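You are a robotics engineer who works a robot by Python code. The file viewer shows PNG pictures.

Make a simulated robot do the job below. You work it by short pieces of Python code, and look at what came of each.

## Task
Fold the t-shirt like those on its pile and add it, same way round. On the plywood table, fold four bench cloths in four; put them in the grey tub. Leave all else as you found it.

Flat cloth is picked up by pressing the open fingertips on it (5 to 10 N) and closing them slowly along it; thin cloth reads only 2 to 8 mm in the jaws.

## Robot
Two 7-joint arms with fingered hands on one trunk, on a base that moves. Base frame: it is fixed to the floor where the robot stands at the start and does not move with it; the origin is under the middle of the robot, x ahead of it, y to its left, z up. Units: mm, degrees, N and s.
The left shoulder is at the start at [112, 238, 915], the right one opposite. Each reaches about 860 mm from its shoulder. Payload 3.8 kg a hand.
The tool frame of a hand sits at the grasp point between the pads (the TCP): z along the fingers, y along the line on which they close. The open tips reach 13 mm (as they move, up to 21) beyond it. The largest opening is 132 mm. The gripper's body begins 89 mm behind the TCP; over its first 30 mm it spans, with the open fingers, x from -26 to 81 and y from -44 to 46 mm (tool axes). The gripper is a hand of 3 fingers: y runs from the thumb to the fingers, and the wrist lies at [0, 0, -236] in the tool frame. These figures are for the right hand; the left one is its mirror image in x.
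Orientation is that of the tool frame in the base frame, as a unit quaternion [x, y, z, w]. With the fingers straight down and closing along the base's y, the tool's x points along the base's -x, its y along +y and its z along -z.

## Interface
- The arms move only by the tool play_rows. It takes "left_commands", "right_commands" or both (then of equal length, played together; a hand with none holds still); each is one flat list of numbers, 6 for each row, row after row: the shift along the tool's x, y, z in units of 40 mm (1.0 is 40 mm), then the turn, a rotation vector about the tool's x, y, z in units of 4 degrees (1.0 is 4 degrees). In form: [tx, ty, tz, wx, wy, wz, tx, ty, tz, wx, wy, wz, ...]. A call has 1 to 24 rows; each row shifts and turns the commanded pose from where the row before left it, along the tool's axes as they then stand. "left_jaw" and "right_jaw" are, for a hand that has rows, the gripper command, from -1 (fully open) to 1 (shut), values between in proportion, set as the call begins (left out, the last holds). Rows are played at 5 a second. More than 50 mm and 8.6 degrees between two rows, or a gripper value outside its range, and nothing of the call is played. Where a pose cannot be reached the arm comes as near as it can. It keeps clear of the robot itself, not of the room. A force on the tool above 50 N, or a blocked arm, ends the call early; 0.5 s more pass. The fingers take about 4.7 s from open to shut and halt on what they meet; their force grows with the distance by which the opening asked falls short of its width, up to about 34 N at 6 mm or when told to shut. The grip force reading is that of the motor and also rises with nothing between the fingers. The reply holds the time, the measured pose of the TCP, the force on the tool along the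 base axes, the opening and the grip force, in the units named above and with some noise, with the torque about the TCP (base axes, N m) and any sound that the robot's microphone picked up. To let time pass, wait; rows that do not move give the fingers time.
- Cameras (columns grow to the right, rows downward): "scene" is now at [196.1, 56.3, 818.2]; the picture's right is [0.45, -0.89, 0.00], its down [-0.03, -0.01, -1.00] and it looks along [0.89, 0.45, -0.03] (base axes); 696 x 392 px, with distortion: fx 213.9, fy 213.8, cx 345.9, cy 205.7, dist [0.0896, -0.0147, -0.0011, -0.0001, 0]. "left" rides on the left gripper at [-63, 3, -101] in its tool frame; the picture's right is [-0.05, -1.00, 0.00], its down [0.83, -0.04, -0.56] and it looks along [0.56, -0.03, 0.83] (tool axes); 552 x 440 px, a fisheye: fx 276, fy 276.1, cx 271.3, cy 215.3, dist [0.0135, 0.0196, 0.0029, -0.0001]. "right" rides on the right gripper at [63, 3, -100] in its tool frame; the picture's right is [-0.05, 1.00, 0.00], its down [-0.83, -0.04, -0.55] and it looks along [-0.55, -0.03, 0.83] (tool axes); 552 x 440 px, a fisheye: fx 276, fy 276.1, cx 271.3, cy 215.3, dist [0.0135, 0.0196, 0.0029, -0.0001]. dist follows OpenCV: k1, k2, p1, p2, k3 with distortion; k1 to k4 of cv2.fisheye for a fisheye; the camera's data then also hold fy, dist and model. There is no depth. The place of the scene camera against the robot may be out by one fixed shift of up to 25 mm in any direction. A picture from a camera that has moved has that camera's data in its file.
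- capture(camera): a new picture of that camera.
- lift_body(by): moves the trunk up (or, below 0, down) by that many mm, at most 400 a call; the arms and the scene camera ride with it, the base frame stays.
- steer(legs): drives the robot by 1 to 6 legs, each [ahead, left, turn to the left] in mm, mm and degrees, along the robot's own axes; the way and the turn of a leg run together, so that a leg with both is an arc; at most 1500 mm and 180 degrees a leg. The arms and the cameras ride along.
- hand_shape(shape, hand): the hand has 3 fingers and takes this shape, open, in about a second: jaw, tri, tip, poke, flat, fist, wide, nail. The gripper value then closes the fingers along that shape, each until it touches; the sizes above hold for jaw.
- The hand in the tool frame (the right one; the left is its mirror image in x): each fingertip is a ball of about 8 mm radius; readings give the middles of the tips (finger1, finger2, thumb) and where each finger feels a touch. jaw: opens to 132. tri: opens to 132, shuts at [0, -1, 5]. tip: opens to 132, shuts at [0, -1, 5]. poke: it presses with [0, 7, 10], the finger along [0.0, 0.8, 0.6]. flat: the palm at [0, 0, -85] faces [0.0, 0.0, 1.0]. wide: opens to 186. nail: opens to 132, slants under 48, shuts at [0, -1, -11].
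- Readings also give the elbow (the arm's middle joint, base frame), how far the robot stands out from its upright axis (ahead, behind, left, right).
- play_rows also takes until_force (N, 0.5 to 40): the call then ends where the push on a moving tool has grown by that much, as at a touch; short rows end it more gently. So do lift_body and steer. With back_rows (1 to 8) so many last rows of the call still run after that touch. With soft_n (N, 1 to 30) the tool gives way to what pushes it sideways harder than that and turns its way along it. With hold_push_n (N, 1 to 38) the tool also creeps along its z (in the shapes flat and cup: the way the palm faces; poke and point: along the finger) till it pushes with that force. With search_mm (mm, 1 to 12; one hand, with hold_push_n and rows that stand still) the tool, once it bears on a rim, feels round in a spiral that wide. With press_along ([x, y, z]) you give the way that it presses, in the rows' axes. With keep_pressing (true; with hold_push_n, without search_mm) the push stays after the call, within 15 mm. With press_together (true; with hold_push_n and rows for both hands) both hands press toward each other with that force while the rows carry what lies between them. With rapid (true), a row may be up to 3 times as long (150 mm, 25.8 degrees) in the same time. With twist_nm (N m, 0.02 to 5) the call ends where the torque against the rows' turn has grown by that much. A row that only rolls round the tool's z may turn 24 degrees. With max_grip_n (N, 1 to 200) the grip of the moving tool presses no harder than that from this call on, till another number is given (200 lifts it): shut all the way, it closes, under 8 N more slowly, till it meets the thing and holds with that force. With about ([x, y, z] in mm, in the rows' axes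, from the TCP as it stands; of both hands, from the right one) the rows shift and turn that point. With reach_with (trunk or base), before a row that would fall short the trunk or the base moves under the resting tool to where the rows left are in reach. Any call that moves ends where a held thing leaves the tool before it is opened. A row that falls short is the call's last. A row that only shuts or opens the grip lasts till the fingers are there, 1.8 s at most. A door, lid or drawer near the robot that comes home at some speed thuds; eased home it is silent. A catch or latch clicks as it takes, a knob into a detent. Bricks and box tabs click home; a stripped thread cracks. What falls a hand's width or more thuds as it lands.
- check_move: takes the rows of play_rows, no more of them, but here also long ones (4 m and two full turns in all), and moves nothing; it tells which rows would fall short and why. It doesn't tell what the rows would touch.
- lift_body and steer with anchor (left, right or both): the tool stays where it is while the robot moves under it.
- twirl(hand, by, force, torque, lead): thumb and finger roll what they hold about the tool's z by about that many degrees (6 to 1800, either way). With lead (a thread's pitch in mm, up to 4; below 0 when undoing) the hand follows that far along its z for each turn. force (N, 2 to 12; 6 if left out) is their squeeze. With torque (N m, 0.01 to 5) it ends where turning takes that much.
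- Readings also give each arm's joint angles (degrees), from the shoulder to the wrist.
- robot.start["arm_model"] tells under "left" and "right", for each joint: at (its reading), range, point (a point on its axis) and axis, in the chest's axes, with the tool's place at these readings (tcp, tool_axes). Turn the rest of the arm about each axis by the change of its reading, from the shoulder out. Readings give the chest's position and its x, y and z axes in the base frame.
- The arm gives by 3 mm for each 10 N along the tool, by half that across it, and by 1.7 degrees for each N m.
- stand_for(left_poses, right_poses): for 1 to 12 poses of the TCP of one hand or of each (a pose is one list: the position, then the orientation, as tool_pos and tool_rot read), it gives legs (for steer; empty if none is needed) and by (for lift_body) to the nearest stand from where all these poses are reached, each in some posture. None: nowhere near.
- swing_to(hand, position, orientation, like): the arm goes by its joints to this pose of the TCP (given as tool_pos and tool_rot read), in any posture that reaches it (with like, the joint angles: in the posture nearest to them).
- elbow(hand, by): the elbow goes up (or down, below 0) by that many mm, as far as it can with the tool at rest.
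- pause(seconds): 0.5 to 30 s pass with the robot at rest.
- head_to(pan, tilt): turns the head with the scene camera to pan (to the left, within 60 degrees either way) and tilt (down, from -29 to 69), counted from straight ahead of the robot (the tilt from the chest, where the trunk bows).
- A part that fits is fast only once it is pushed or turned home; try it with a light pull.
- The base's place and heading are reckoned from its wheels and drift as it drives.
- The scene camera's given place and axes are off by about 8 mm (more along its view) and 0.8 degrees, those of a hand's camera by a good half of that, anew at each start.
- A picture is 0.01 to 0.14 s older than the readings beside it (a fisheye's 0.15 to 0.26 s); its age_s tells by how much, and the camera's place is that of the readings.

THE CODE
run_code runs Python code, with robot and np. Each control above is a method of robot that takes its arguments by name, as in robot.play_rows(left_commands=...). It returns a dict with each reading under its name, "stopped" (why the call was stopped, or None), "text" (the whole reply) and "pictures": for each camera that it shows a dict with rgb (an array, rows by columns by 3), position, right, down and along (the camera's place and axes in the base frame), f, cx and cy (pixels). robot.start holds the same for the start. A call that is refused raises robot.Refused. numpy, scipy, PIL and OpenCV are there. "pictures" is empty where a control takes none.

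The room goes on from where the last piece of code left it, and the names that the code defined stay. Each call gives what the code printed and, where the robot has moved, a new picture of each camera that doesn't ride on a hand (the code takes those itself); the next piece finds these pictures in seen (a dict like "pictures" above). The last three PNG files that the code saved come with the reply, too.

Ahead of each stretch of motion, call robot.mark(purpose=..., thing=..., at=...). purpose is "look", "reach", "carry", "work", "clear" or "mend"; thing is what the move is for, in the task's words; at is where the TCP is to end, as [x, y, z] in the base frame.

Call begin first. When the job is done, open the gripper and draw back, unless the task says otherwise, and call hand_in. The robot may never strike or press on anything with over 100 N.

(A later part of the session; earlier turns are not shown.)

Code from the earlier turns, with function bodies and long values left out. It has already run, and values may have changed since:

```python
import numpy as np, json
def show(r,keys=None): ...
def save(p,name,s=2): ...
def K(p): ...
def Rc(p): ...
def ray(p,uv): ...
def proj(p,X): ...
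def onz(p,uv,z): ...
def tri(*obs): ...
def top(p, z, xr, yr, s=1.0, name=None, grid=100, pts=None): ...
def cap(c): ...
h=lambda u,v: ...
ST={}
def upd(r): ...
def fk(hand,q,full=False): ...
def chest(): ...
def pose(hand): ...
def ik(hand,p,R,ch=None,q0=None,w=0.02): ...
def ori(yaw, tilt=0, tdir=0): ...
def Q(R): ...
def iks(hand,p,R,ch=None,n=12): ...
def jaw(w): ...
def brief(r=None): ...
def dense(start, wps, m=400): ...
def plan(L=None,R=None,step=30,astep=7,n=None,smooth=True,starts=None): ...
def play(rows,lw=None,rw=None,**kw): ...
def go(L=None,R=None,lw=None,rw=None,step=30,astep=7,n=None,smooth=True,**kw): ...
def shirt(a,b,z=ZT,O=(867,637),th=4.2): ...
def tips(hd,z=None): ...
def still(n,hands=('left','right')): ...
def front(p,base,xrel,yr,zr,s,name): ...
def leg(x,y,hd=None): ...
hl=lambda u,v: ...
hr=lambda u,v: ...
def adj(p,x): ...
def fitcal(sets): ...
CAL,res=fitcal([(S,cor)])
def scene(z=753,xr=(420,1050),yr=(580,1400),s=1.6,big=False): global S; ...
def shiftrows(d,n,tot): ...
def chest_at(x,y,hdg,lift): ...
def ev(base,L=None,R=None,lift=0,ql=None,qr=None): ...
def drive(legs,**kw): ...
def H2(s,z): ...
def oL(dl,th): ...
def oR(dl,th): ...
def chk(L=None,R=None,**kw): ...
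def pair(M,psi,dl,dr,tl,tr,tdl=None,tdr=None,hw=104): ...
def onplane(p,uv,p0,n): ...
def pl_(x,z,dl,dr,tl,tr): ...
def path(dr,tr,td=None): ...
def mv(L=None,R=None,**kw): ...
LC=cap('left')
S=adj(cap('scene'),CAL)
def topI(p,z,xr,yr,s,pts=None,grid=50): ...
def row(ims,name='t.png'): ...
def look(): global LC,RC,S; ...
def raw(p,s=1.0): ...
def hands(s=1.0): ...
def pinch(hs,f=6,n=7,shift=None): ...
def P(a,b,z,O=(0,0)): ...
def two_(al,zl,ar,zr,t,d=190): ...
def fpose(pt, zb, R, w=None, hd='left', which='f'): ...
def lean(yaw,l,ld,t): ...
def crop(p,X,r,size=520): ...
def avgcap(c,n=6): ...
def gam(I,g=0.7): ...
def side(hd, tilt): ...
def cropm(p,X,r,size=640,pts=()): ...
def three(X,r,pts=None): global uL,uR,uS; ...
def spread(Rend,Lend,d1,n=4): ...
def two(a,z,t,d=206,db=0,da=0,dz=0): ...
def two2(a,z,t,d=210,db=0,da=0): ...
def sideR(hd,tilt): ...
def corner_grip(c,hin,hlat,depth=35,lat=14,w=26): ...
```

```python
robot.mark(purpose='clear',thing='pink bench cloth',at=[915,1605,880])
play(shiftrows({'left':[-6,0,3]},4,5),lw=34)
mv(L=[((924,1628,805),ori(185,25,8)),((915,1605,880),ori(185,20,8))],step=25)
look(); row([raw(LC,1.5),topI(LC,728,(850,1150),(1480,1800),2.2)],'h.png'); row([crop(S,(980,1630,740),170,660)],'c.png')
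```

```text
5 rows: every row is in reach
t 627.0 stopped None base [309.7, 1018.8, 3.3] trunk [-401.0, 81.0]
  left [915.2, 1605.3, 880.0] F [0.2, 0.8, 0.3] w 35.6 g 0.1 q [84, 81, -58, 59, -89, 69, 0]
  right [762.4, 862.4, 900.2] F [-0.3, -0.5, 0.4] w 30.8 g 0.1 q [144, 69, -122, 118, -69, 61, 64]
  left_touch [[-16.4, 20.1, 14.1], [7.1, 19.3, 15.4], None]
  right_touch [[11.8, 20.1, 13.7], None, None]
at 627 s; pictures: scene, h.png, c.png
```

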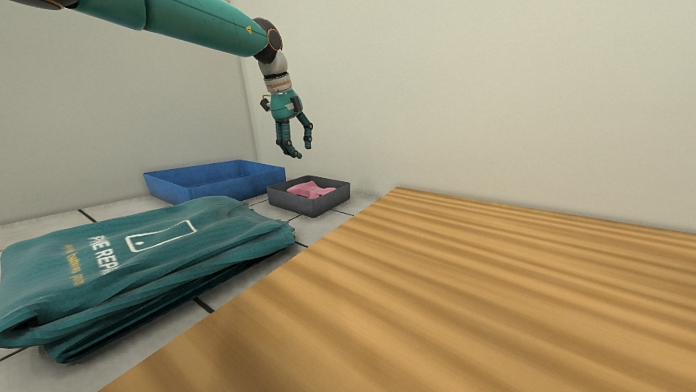

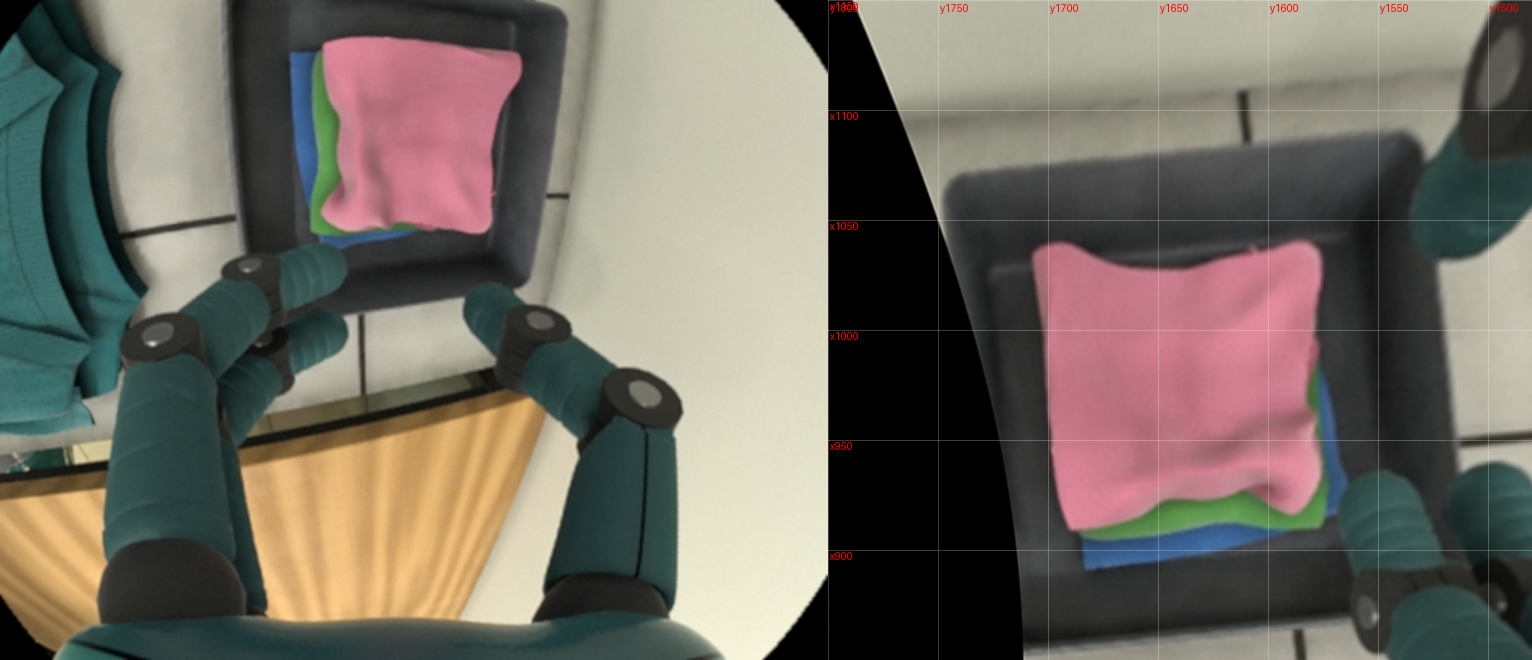

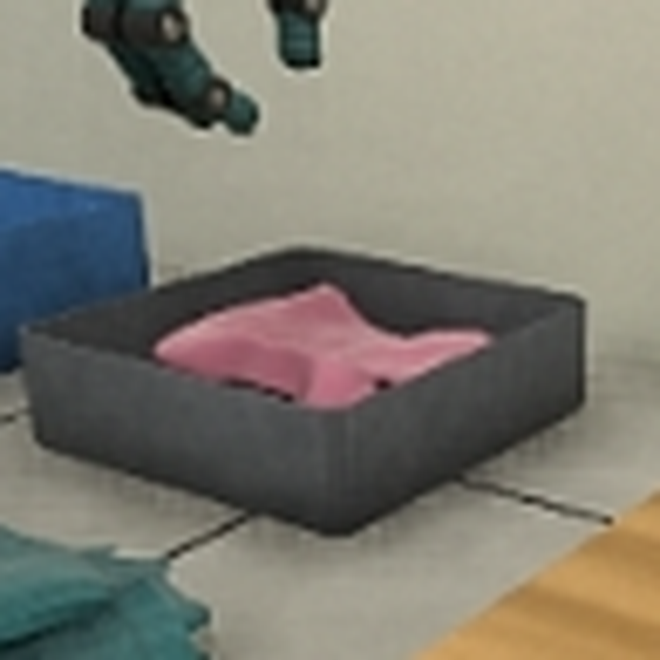

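```python
qr=ST['right_joint angles']
for base,lf in(((335,800,4),-80),((335,800,4),-140),((335,800,4),-200),((335,800,12),-80),((335,760,15),-140)):
    for R_ in (ori(115,0,0),ori(115,10,25),ori(208,0,0)):
        ev(base,R=((1030,590,764),R_),lift=lf,qr=[110,40,-120,40,-60,65,80])
    print()
r=robot.stand_for(right_poses=[[1030,590,764]+list(map(float,Q(ori(115))))]); print(r['text'])
```

```text
(335, 800, 4) -80:  r wrist[679, -258] [108, 36, -114, 30, -53, 70, 79] e0.0
(335, 800, 4) -80:  r wrist[640, -273] [112, 48, -117, 54, -58, 51, 89] e0.0
(335, 800, 4) -80:  r wrist[679, -258] [106, 37, -108, 30, -59, 71, -13] e0.0

(335, 800, 4) -140:  r wrist[679, -258] [124, 49, -116, 51, -57, 69, 88] e0.0
(335, 800, 4) -140:  r wrist[640, -273] [127, 58, -118, 67, -62, 54, 96] e0.0
(335, 800, 4) -140:  r wrist[679, -258] [121, 50, -108, 51, -64, 72, -3] e0.0

(335, 800, 4) -200:  r wrist[679, -258] [137, 56, -117, 59, -58, 74, 92] e0.0
(335, 800, 4) -200:  r wrist[640, -273] [138, 64, -116, 74, -65, 61, 99] e0.0
(335, 800, 4) -200:  r wrist[679, -258] [132, 57, -107, 59, -66, 77, 1] e0.0

(335, 800, 12) -80:  r wrist[636, -350] [110, 54, -119, 52, -54, 62, 87] e0.0
(335, 800, 12) -80:  r wrist[596, -359] [113, 62, -121, 67, -60, 46, 95] e0.0
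(335, 800, 12) -80:  r wrist[636, -350] [107, 55, -109, 52, -63, 65, -3] e0.0

(335, 760, 15) -140:  r wrist[627, -344] [127, 65, -121, 68, -59, 64, 99] e0.0
(335, 760, 15) -140:  r wrist[587, -351] [129, 72, -122, 81, -68, 51, 106] e0.0
(335, 760, 15) -140:  r wrist[627, -344] [122, 67, -110, 69, -67, 68, 8] e0.0

legs: [[75.0, -150.0, 0.0], [0.0, 0.0, 30.0]]
by: 0.0
at 627 s; pictures: scene
```

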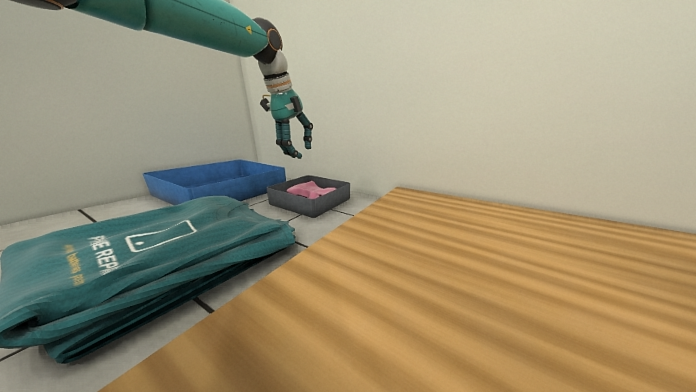

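```python
robot.mark(purpose='reach',thing='orange bench cloth, near left corner',at=[1030,595,764])
mv(L=[((850,1400,900),ori(185,10,8)),((780,1230,900),ori(184))],lw=30,step=42)
drive([leg(322,785,12)])
r=upd(robot.head_to(pan=-25,tilt=22))
mv(R=[((900,640,885),ori(165)),((995,600,850),ori(135))],rw=28,step=32)
La=avgcap('left',2); Sa=adj(avgcap('scene',4),CAL); Ra=avgcap('right',3); three(np.array([1100,550,765.]),130,[])
row([topI(p,752,(960,1240),(420,690),2.4,pts=tips('right')) for p in (Sa,Ra)],'t.png')
```

```text
10 rows: every row is in reach
t 629.5 stopped None base [309.7, 1018.8, 3.3] trunk [-401.0, 81.0]
  left [778.0, 1230.4, 900.8] F [0.1, 0.5, 0.4] w 30.4 g 0.0 q [98, 66, -62, 109, -87, 94, 66]
  right [762.3, 862.6, 900.4] F [-0.3, -0.2, 0.8] w 30.8 g 0.1 q [143, 68, -123, 118, -69, 61, 64]
  left_touch [[-16.4, 20.1, 14.1], [7.1, 19.3, 15.4], None]
  right_touch [[11.8, 20.1, 13.7], None, None]
t 632.3 stopped None base [323.5, 784.2, 11.4] trunk [-401.0, 80.0]
  left [759.3, 1057.1, 901.1] F [0.0, 0.5, 0.3] w 30.4 g 0.1 q [98, 66, -62, 109, -87, 94, 66]
  right [795.4, 690.7, 900.4] F [-0.3, -0.5, 0.5] w 30.8 g 0.1 q [143, 68, -123, 118, -69, 61, 64]
  left_touch [[-16.4, 20.1, 14.1], [7.1, 19.3, 15.4], None]
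  right_touch [[11.8, 20.1, 13.7], None, None]
9 rows: every row is in reach
t 636.4 stopped None base [323.5, 783.9, 11.4] trunk [-401.0, 80.0]
  left [759.1, 1056.3, 901.5] F [-0.2, 0.5, 0.4] w 30.4 g 0.0 q [98, 66, -62, 109, -87, 94, 66]
  right [995.1, 599.7, 849.5] F [-0.2, -0.5, 0.6] w 28.2 g 0.0 q [125, 59, -124, 67, -54, 64, 76]
  left_touch [[-16.4, 20.1, 14.1], [7.1, 19.3, 15.4], None]
  right_touch [[11.8, 20.1, 13.7], None, None]
at 636 s; pictures: scene, c.png, t.png
```

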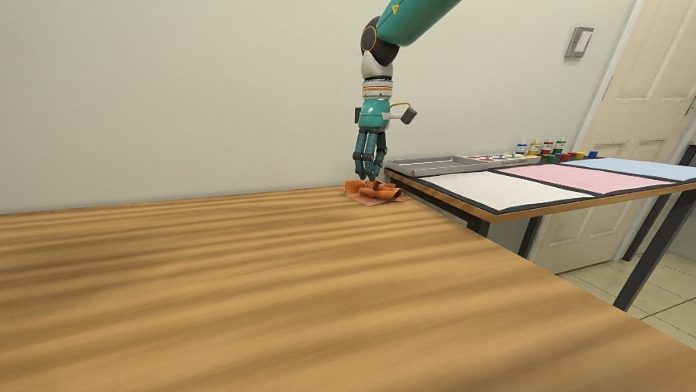

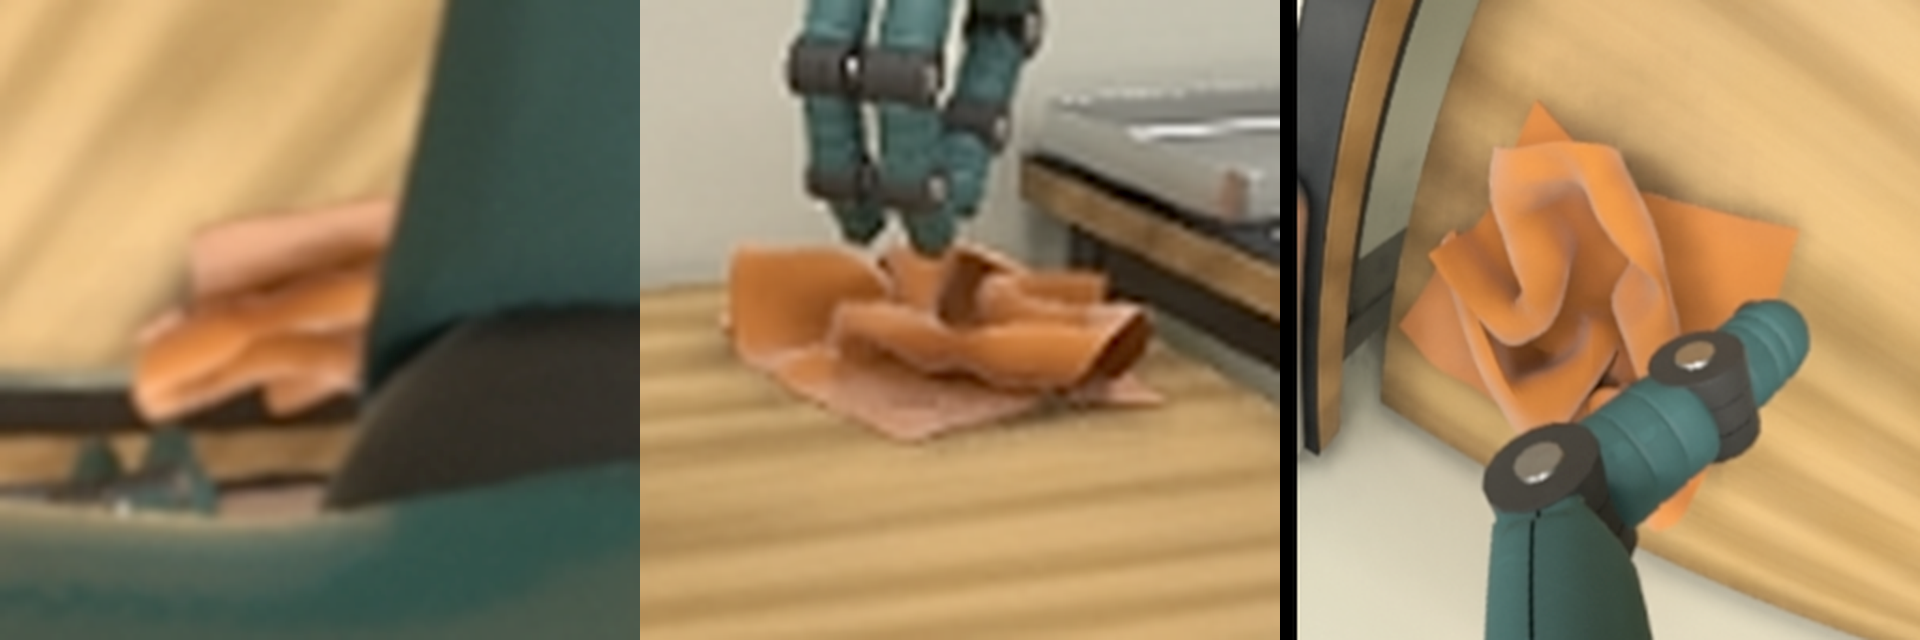

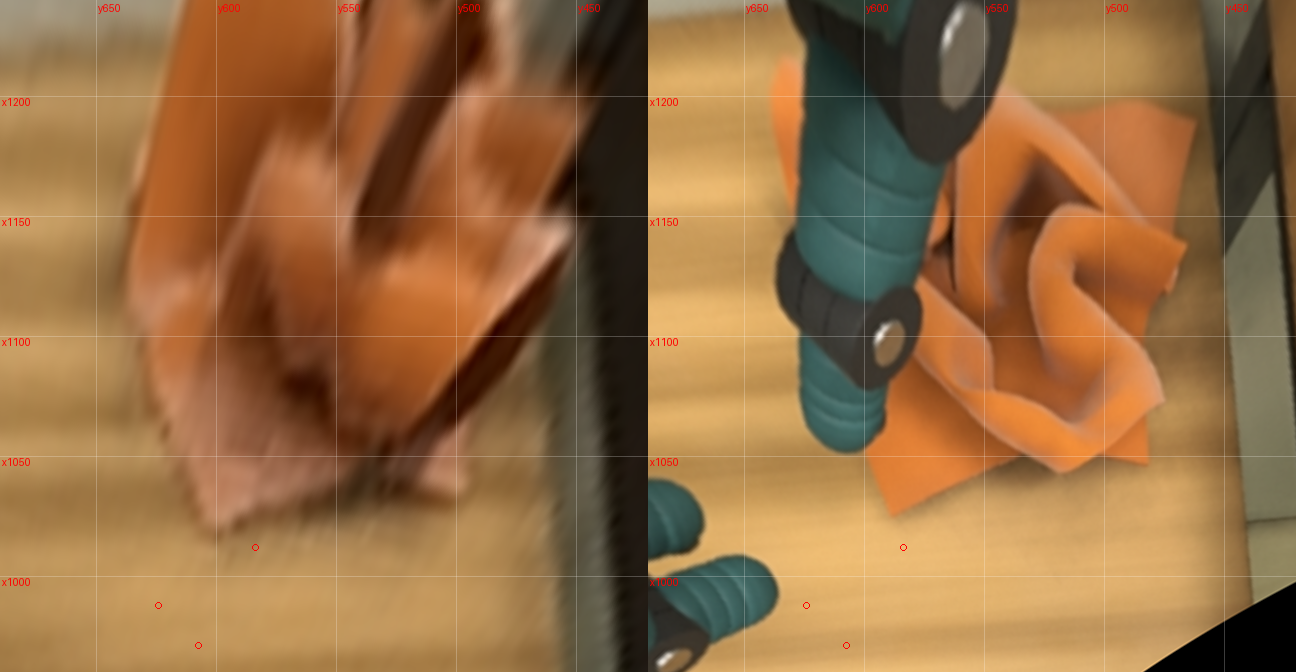

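```python
t=corner_grip((1025,589),24,-66,38,20,28); print(t)
mv(R=[((1025,588,835),ori(170)),((t[0],t[1],803),ori(204))],step=20)
Sa=adj(avgcap('scene',3),CAL); Ra=avgcap('right',3)
row([raw(Ra,1.4),topI(Ra,750,(985,1135),(510,660),4.1,pts=tips('right'),grid=25)],'h.png'); print(np.round(tips('right')))
```

```text
[1046.83791473  576.83014049]
10 rows: every row is in reach
t 638.7 stopped None base [323.5, 783.9, 11.4] trunk [-401.0, 80.0]
  left [759.3, 1056.3, 901.3] F [-0.1, 0.6, 0.2] w 30.4 g 0.0 q [98, 66, -62, 109, -87, 94, 66]
  right [1047.1, 577.2, 803.6] F [0.0, -0.4, 0.4] w 28.2 g 0.0 q [110, 50, -110, 39, -58, 72, -6]
  left_touch [[-16.4, 20.1, 14.1], [7.1, 19.3, 15.4], None]
  right_touch [[11.8, 20.1, 13.7], None, None]
[[1031.  558.  798.]
 [1022.  579.  799.]
 [1068.  587.  800.]]
at 639 s; pictures: scene, h.png
```

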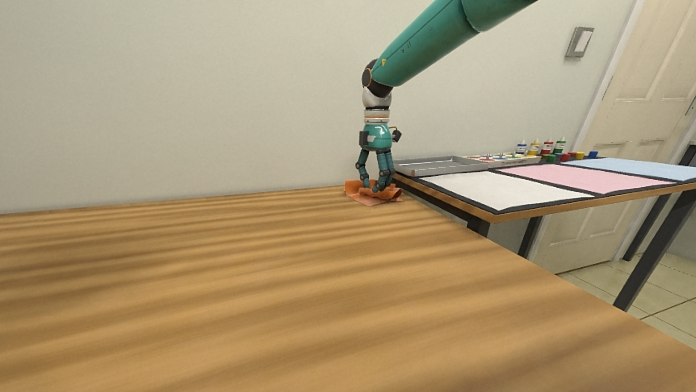

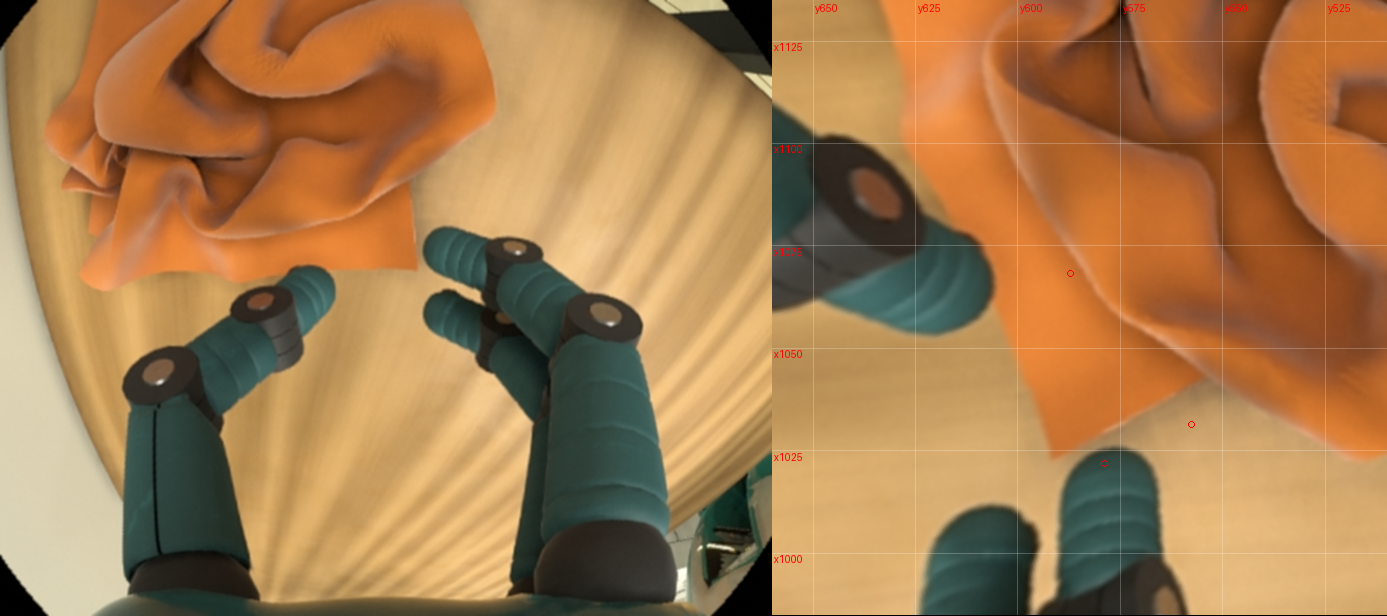

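```python
go(R=[((1047.5,578.5,767),ori(205))],step=14); brief()
robot.mark(purpose='work',thing='orange bench cloth: pinch the corner',at=[1047,578,764])
pinch(('right',),f=6); print(ST['right_fingertips'])
Sa=adj(avgcap('scene',2),CAL); Ra=avgcap('right',2); row([raw(Ra,1.4),cropm(Ra,(1047,578,765),45,616)[0]],'h.png')
```

```text
t 639.7 stopped None base [323.5, 783.9, 11.4] trunk [-401.0, 80.0]
  left [759.3, 1056.3, 901.3] F [0.0, 0.6, 0.2] w 30.4 g 0.1 q [98, 66, -62, 109, -87, 94, 66]
  right [1046.9, 577.5, 766.7] F [-0.4, -0.4, 0.4] w 28.2 g 0.0 q [106, 47, -110, 35, -58, 70, -8]
  left_touch [[-16.4, 20.1, 14.1], [7.1, 19.3, 15.4], None]
  right_touch [[11.8, 20.1, 13.7], None, None]
touch [('right', 764.5, 6.6)]
t 644.5 stopped None base [323.5, 783.9, 11.4] trunk [-401.0, 80.0]
  left [758.8, 1056.4, 901.6] F [0.1, 0.8, 0.1] w 30.4 g 0.0 q [98, 66, -62, 109, -87, 94, 66]
  right [1047.9, 578.0, 764.5] F [0.5, -1.1, 7.0] w 0.0 g 33.5 q [105, 47, -109, 35, -58, 69, -8]
  left_touch [[-16.4, 20.1, 14.1], [7.1, 19.3, 15.4], None]
  right_touch [[9.8, 2.1, 15.2], None, None]
[[12.6, 3.4, 6.5], [-12.0, 1.3, 4.1], [0.5, -8.6, 4.0]]
at 645 s; pictures: scene, h.png
```

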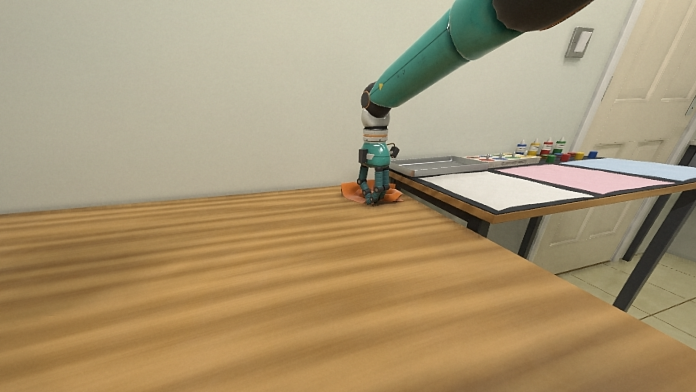

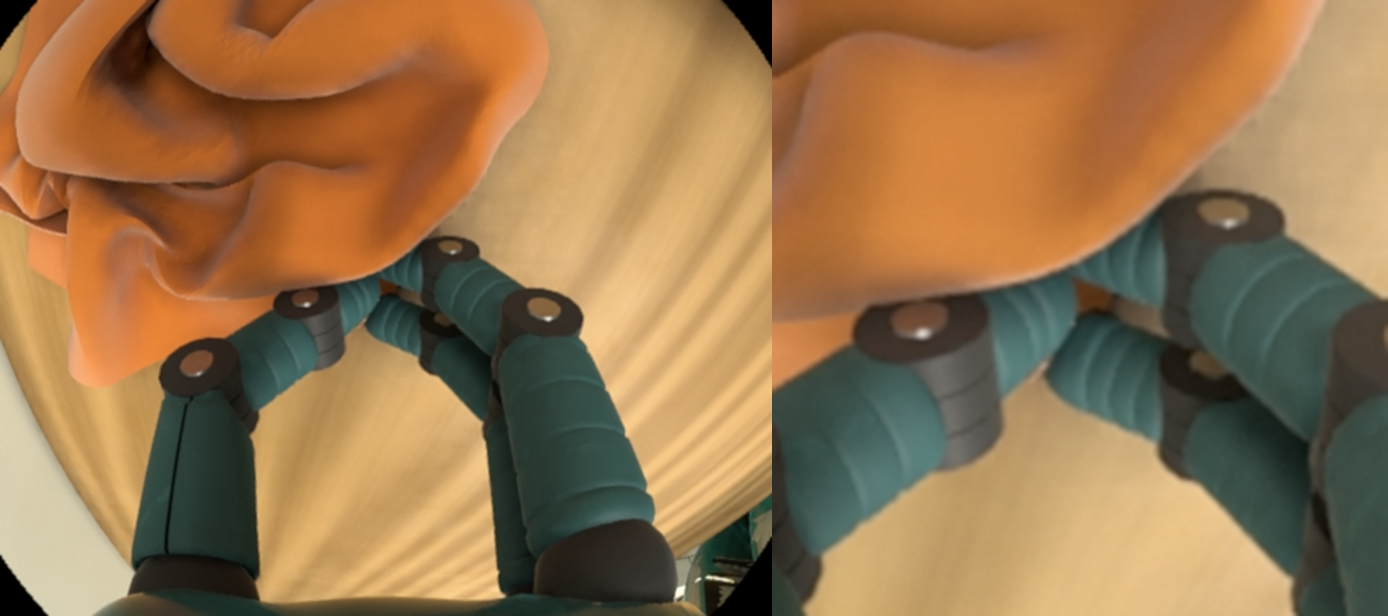

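```python
robot.mark(purpose='carry',thing='orange bench cloth: lift it to hang free',at=[850,640,1080])
mv(R=[((1043,582,790),ori(205)),((1025,595,835),ori(204))],step=16); print(ST['right_fingertips'])
La=avgcap('left',1); Sa=adj(avgcap('scene',3),CAL); Ra=avgcap('right',2); row([raw(Ra,1.4),cropm(Sa,(1040,585,800),90,616)[0]],'h.png')
```

```text
5 rows: every row is in reach
t 645.9 stopped None base [323.5, 783.9, 11.4] trunk [-401.0, 80.0]
  left [759.1, 1056.4, 901.5] F [-0.2, 0.6, 0.3] w 30.4 g 0.1 q [98, 66, -62, 109, -87, 94, 66]
  right [1024.6, 594.8, 832.7] F [-0.3, -0.5, 0.5] w 0.0 g 34.1 q [115, 56, -111, 54, -61, 71, 3]
  left_touch [[-16.4, 20.1, 14.1], [7.1, 19.3, 15.4], None]
  right_touch [[9.8, 2.1, 15.2], None, None]
[[12.6, 3.4, 6.5], [-12.0, 1.3, 4.1], [0.3, -7.3, 3.2]]
at 646 s; pictures: scene, h.png
```

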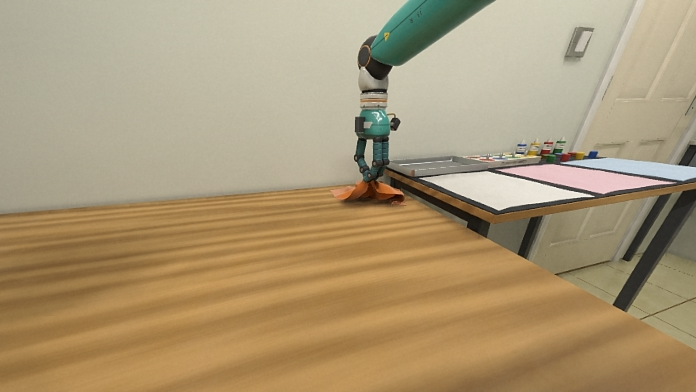

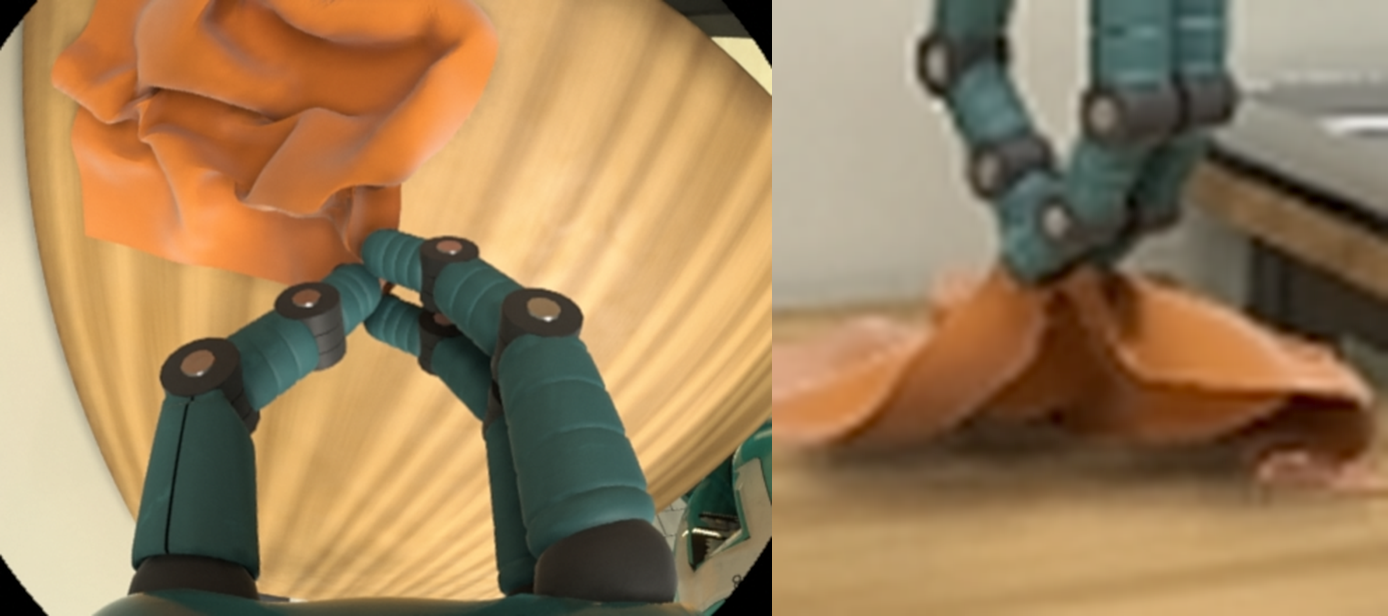

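```python
mv(R=[((985,615,910),ori(204,5,20)),((900,640,1000),ori(204,15,20))],step=20); print(ST['right_fingertips'])
r=upd(robot.lift_body(by=80,anchor='left')); brief()
r=upd(robot.head_to(pan=-15,tilt=28))
La=avgcap('left',2); Sa=adj(avgcap('scene',3),CAL); Ra=avgcap('right',2); three(np.array([905,640,900.]),170,[])
```

```text
11 rows: every row is in reach
t 648.7 stopped None base [323.5, 783.9, 11.4] trunk [-401.0, 80.0]
  left [759.2, 1056.3, 901.3] F [-0.1, 0.6, 0.4] w 30.4 g 0.0 q [98, 66, -62, 109, -87, 94, 66]
  right [900.2, 640.9, 999.0] F [-0.6, -0.6, 0.1] w 0.0 g 34.0 q [144, 81, -112, 107, -75, 69, 37]
  left_touch [[-16.4, 20.1, 14.1], [7.1, 19.3, 15.4], None]
  right_touch [[9.8, 2.1, 15.2], None, None]
[[12.6, 3.4, 6.5], [-12.0, 1.3, 4.1], [-0.3, -8.1, 2.7]]
t 650.8 stopped None base [323.5, 783.9, 11.4] trunk [-481.0, 0.0]
  left [759.0, 1056.1, 899.3] F [0.0, 0.5, 0.2] w 30.4 g 0.0 q [80, 54, -73, 94, -93, 83, 57]
  right [901.4, 641.0, 1076.6] F [-0.7, -0.6, -0.4] w 0.0 g 33.6 q [97, 70, -74, 94, -85, 82, 33]
  left_touch [[-16.4, 20.1, 14.1], [7.1, 19.3, 15.4], None]
  right_touch [[9.8, 2.1, 15.2], None, None]
at 654 s; pictures: scene, c.png
```

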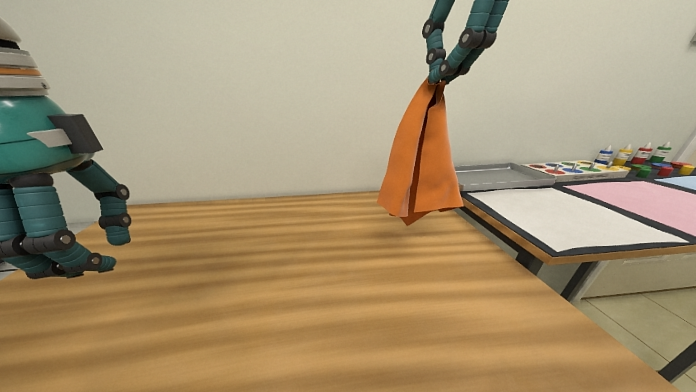

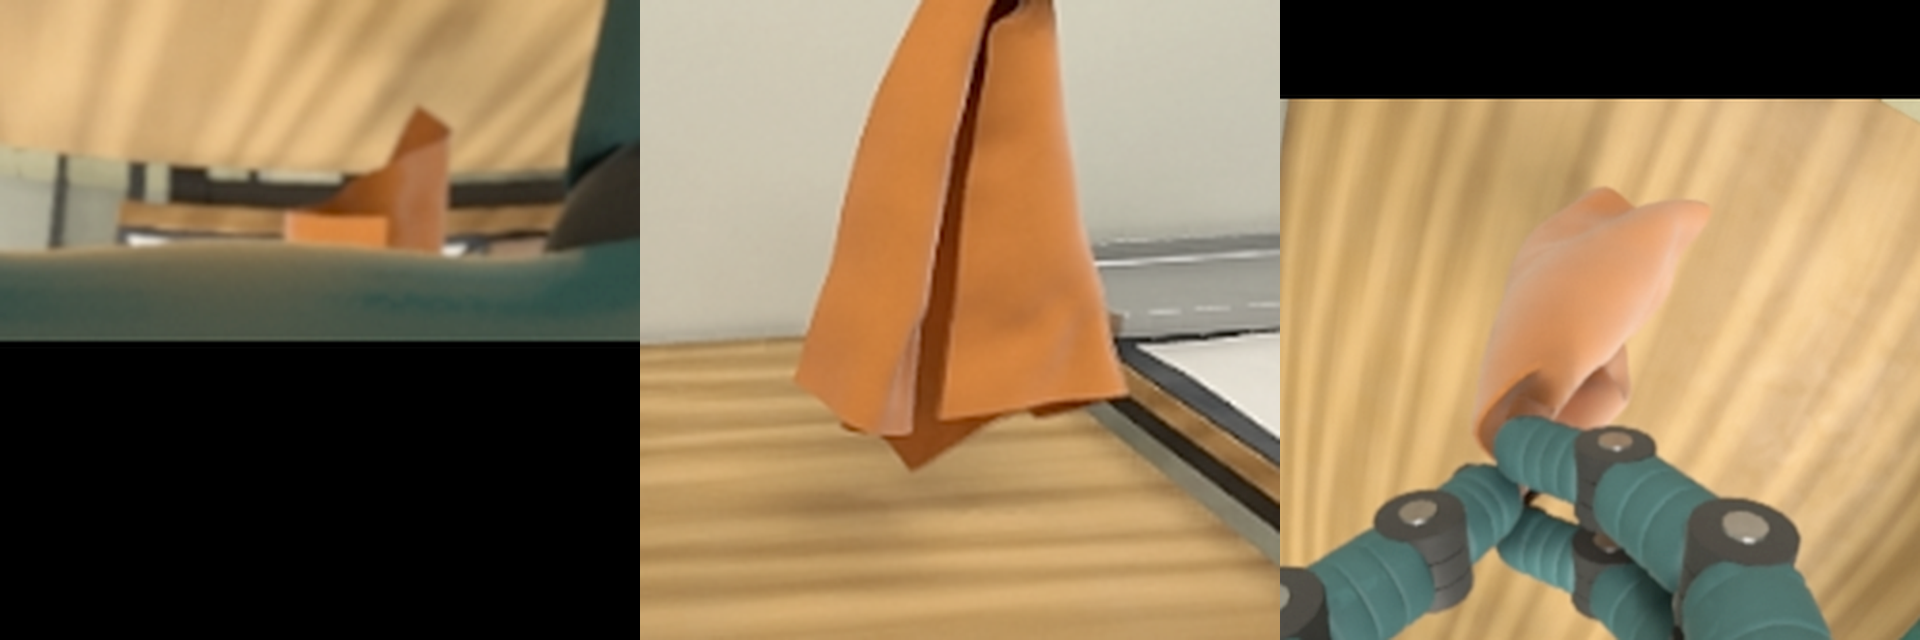

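```python
La=avgcap('left',4); Sa=adj(avgcap('scene',6),CAL); Ra=avgcap('right',4); three(np.array([880,650,860.]),80,[])
print(Sa['position'],La['position'],Ra['position'])
```

```text
[ 540.25041451  804.15104261 1058.44240705] [ 743.5 1117.1 1001.5] [ 899.2  572.8 1176. ]
at 654 s; pictures: c.png
```

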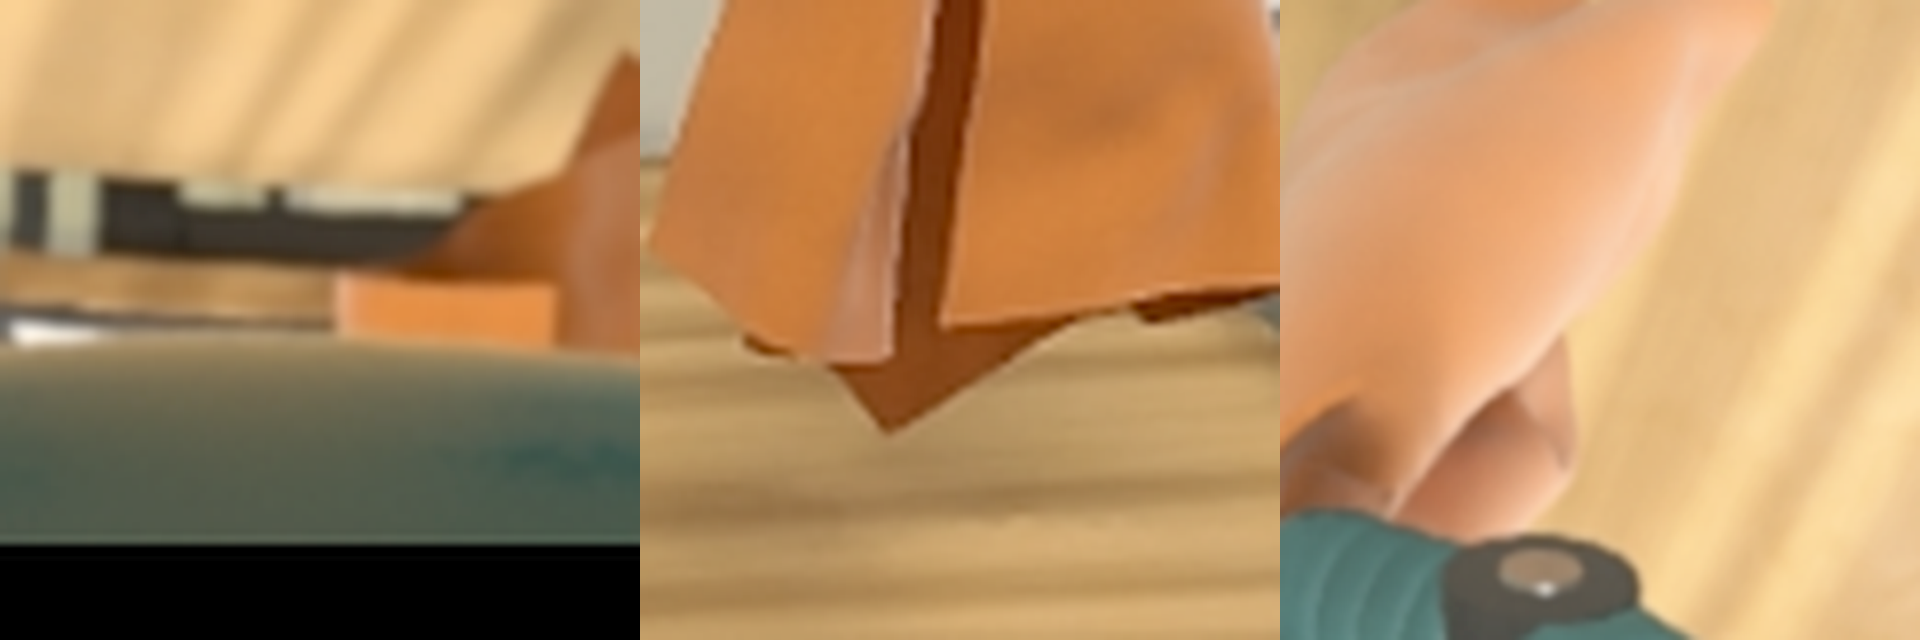

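```python
print('left corner',tri(uS(893,357),uR(1560,335)))
print('left bend',tri(uS(820,362),uR(1575,465)),tri(uS(820,362),uL(345,275)),tri(uS(893,357),uL(335,272)))
print('left far fold',tri(uS(650,250),uL(555,288)))
print('right fold',tri(uS(1285,275),uR(1778,5)))
print('right corner',tri(uS(940,325),uR(1560,335)),tri(uS(940,325),uR(1520,380)),tri(uS(940,325),uR(1620,280)))
print('tail',tri(uS(890,435),uL(627,50)))
```

```text
left corner (array([888.6, 661.5, 847.2]), [array([0.5, 0.2]), array([-0.7,  0.5])])
left bend (array([870.3, 686.9, 858.1]), [array([-0., -0.]), array([ 0., -0.])]) (array([873.5, 685.7, 857.1]), [array([ 0.1, -0.5]), array([-0.2, -0.5])]) (array([877.9, 666.9, 852.5]), [array([-0.1,  0.8]), array([0.4, 0.8])])
left far fold (array([907.7, 719.7, 869.6]), [array([ 0. , -0.2]), array([-0.1, -0.2])])
right fold (array([881.4, 568.4, 869.4]), [array([4.4, 0.6]), array([-5.7,  3.3])])
right corner (array([887.3, 655.5, 858.2]), [array([-1.3, -0.5]), array([ 1.7, -1.2])]) (array([887.7, 662.9, 862. ]), [array([-4.9, -2.3]), array([ 6.9, -4.6])]) (array([884.7, 645.9, 855.3]), [array([4.1, 1.4]), array([-5.3,  3.8])])
tail (array([973.8, 625.1, 768.1]), [array([ 0. , -0.1]), array([-0. , -0.1])])
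at 654 s; pictures: none, as the robot has not moved
```

```python
robot.mark(purpose='carry',thing='orange bench cloth: bring it to the work place',at=[760,660,1075])
Rw=[((865,735,1078),ori(185,3,20)),((830,815,1076),ori(160,14,150))]
Lw=[((765,1075,905),side(-75,20)),((770,1085,915),side(-62,42))]
mv(R=Rw,L=Lw,step=18,astep=4); print(ST['right_fingertips'])
robot.pause(seconds=0.6)
La=avgcap('left',2); Sa=adj(avgcap('scene',3),CAL); Ra=avgcap('right',2); three(np.array([835,820,880.]),140,[])
```

```text
14 rows: every row is in reach
t 657.4 stopped None base [323.5, 783.9, 11.4] trunk [-481.0, 0.0]
  left [770.6, 1085.2, 915.7] F [-0.1, 0.6, 0.2] w 30.4 g 0.0 q [54, 70, -53, 96, -68, 52, 39]
  right [830.1, 815.6, 1075.6] F [-0.5, -0.2, 0.4] w 0.0 g 34.5 q [103, 41, -75, 68, -66, 96, 83]
  left_touch [[-16.4, 20.1, 14.1], [7.1, 19.3, 15.4], None]
  right_touch [[9.8, 2.1, 15.2], None, None]
[[12.6, 3.4, 6.5], [-12.1, 0.5, 4.4], [-0.3, -8.1, 2.7]]
at 659 s; pictures: scene, c.png
```

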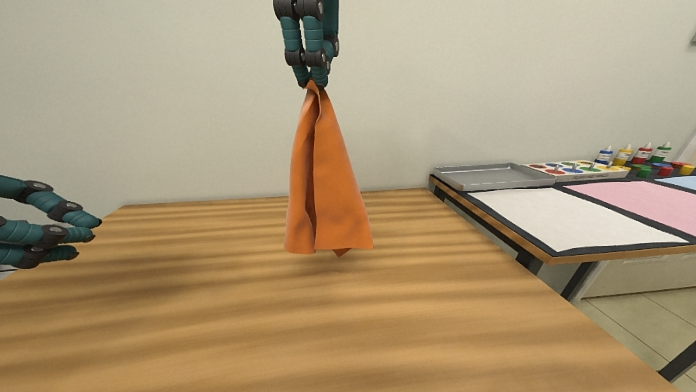

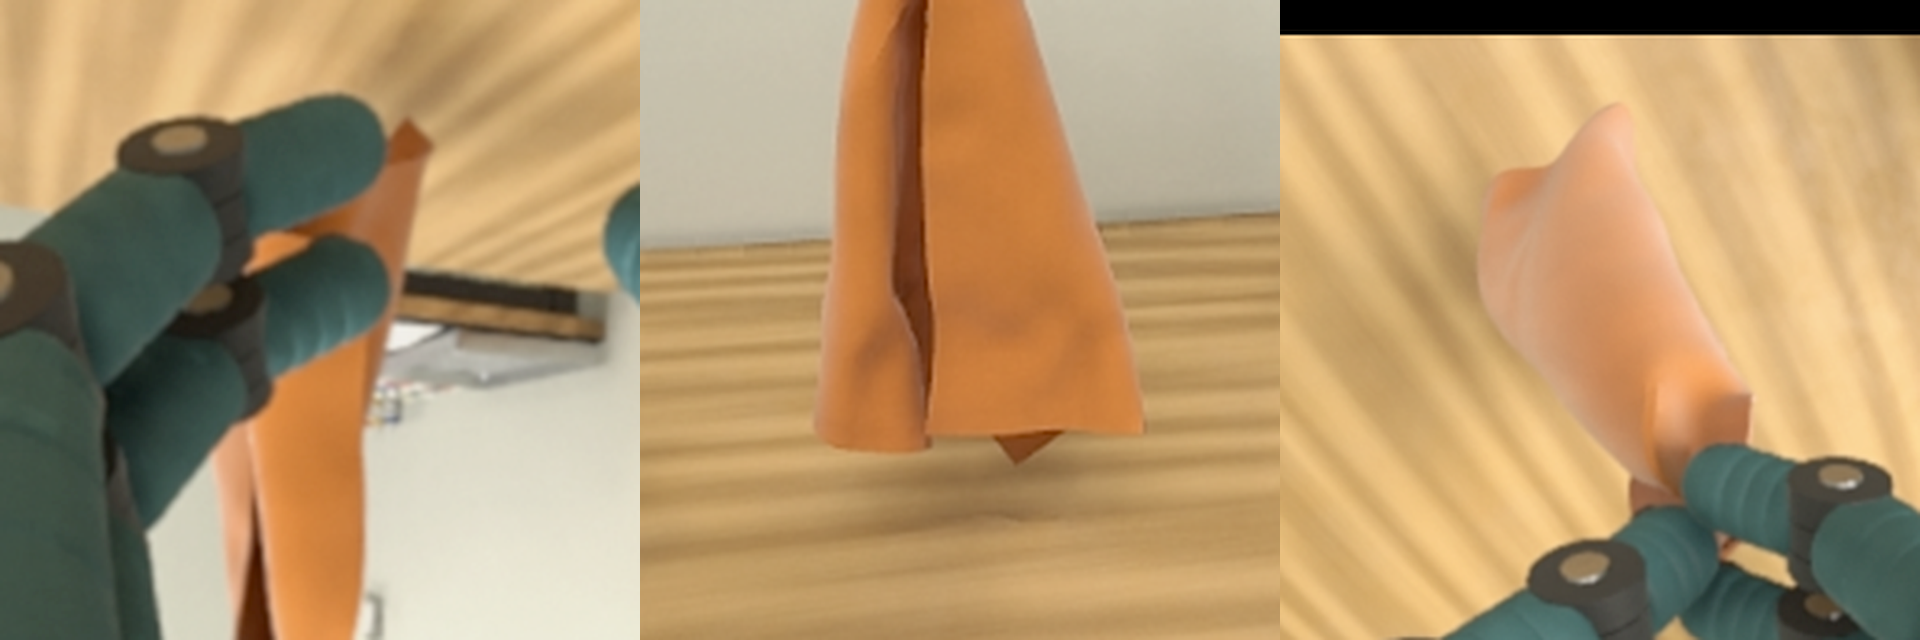

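```python
robot.mark(purpose='work',thing='orange bench cloth: lay its flap on the table',at=[868,868,842])
Rw=[((800,885,1030),ori(163,8,140)),((762,972,964),ori(165,4,120))]
Lw=[((740,1130,915),side(-68,22)),((715,1150,905),ori(188))]
mv(R=Rw,L=Lw,lw=28,step=18,astep=5)
Rw=[((800,936,920),ori(170,4,120)),((845,890,868),ori(175,5,120)),((868,868,842),ori(178,6,120))]
mv(R=Rw,step=16); print(ST['right_fingertips'])
r=upd(robot.head_to(pan=18,tilt=46))
La=avgcap('left',2); Sa=adj(avgcap('scene',3),CAL); Ra=avgcap('right',2); three(np.array([790,950,780.]),140,[])
row([topI(p,752,(650,950),(800,1100),2.1) for p in (La,Sa,Ra)],'t.png')
```

```text
12 rows: every row is in reach
t 662.1 stopped None base [323.5, 783.9, 11.4] trunk [-481.0, 0.0]
  left [715.0, 1150.0, 904.4] F [0.3, 0.5, 0.4] w 26.9 g 0.1 q [72, 69, -68, 102, -93, 82, 44]
  right [762.2, 972.1, 965.2] F [-0.4, -0.3, 0.5] w 0.0 g 34.5 q [103, 17, -82, 67, -79, 80, 96]
  left_touch [[-16.4, 20.1, 14.1], [7.1, 19.3, 15.4], None]
  right_touch [[9.8, 2.1, 15.2], None, None]
13 rows: every row is in reach
t 665.7 stopped None base [323.5, 783.9, 11.4] trunk [-481.0, 0.0]
  left [715.1, 1150.0, 904.3] F [0.2, 0.4, 0.5] w 26.9 g 0.1 q [72, 69, -68, 102, -93, 82, 44]
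  right [868.0, 867.2, 842.0] F [-0.1, -0.4, 0.3] w 0.0 g 33.7 q [88, 23, -85, 54, -83, 73, 60]
  left_touch [[-16.4, 20.1, 14.1], [7.1, 19.3, 15.4], None]
  right_touch [[9.8, 2.1, 15.2], None, None]
[[12.6, 3.4, 6.5], [-11.8, 0.3, 2.3], [-0.3, -8.1, 2.7]]
at 667 s; pictures: scene, c.png, t.png
```

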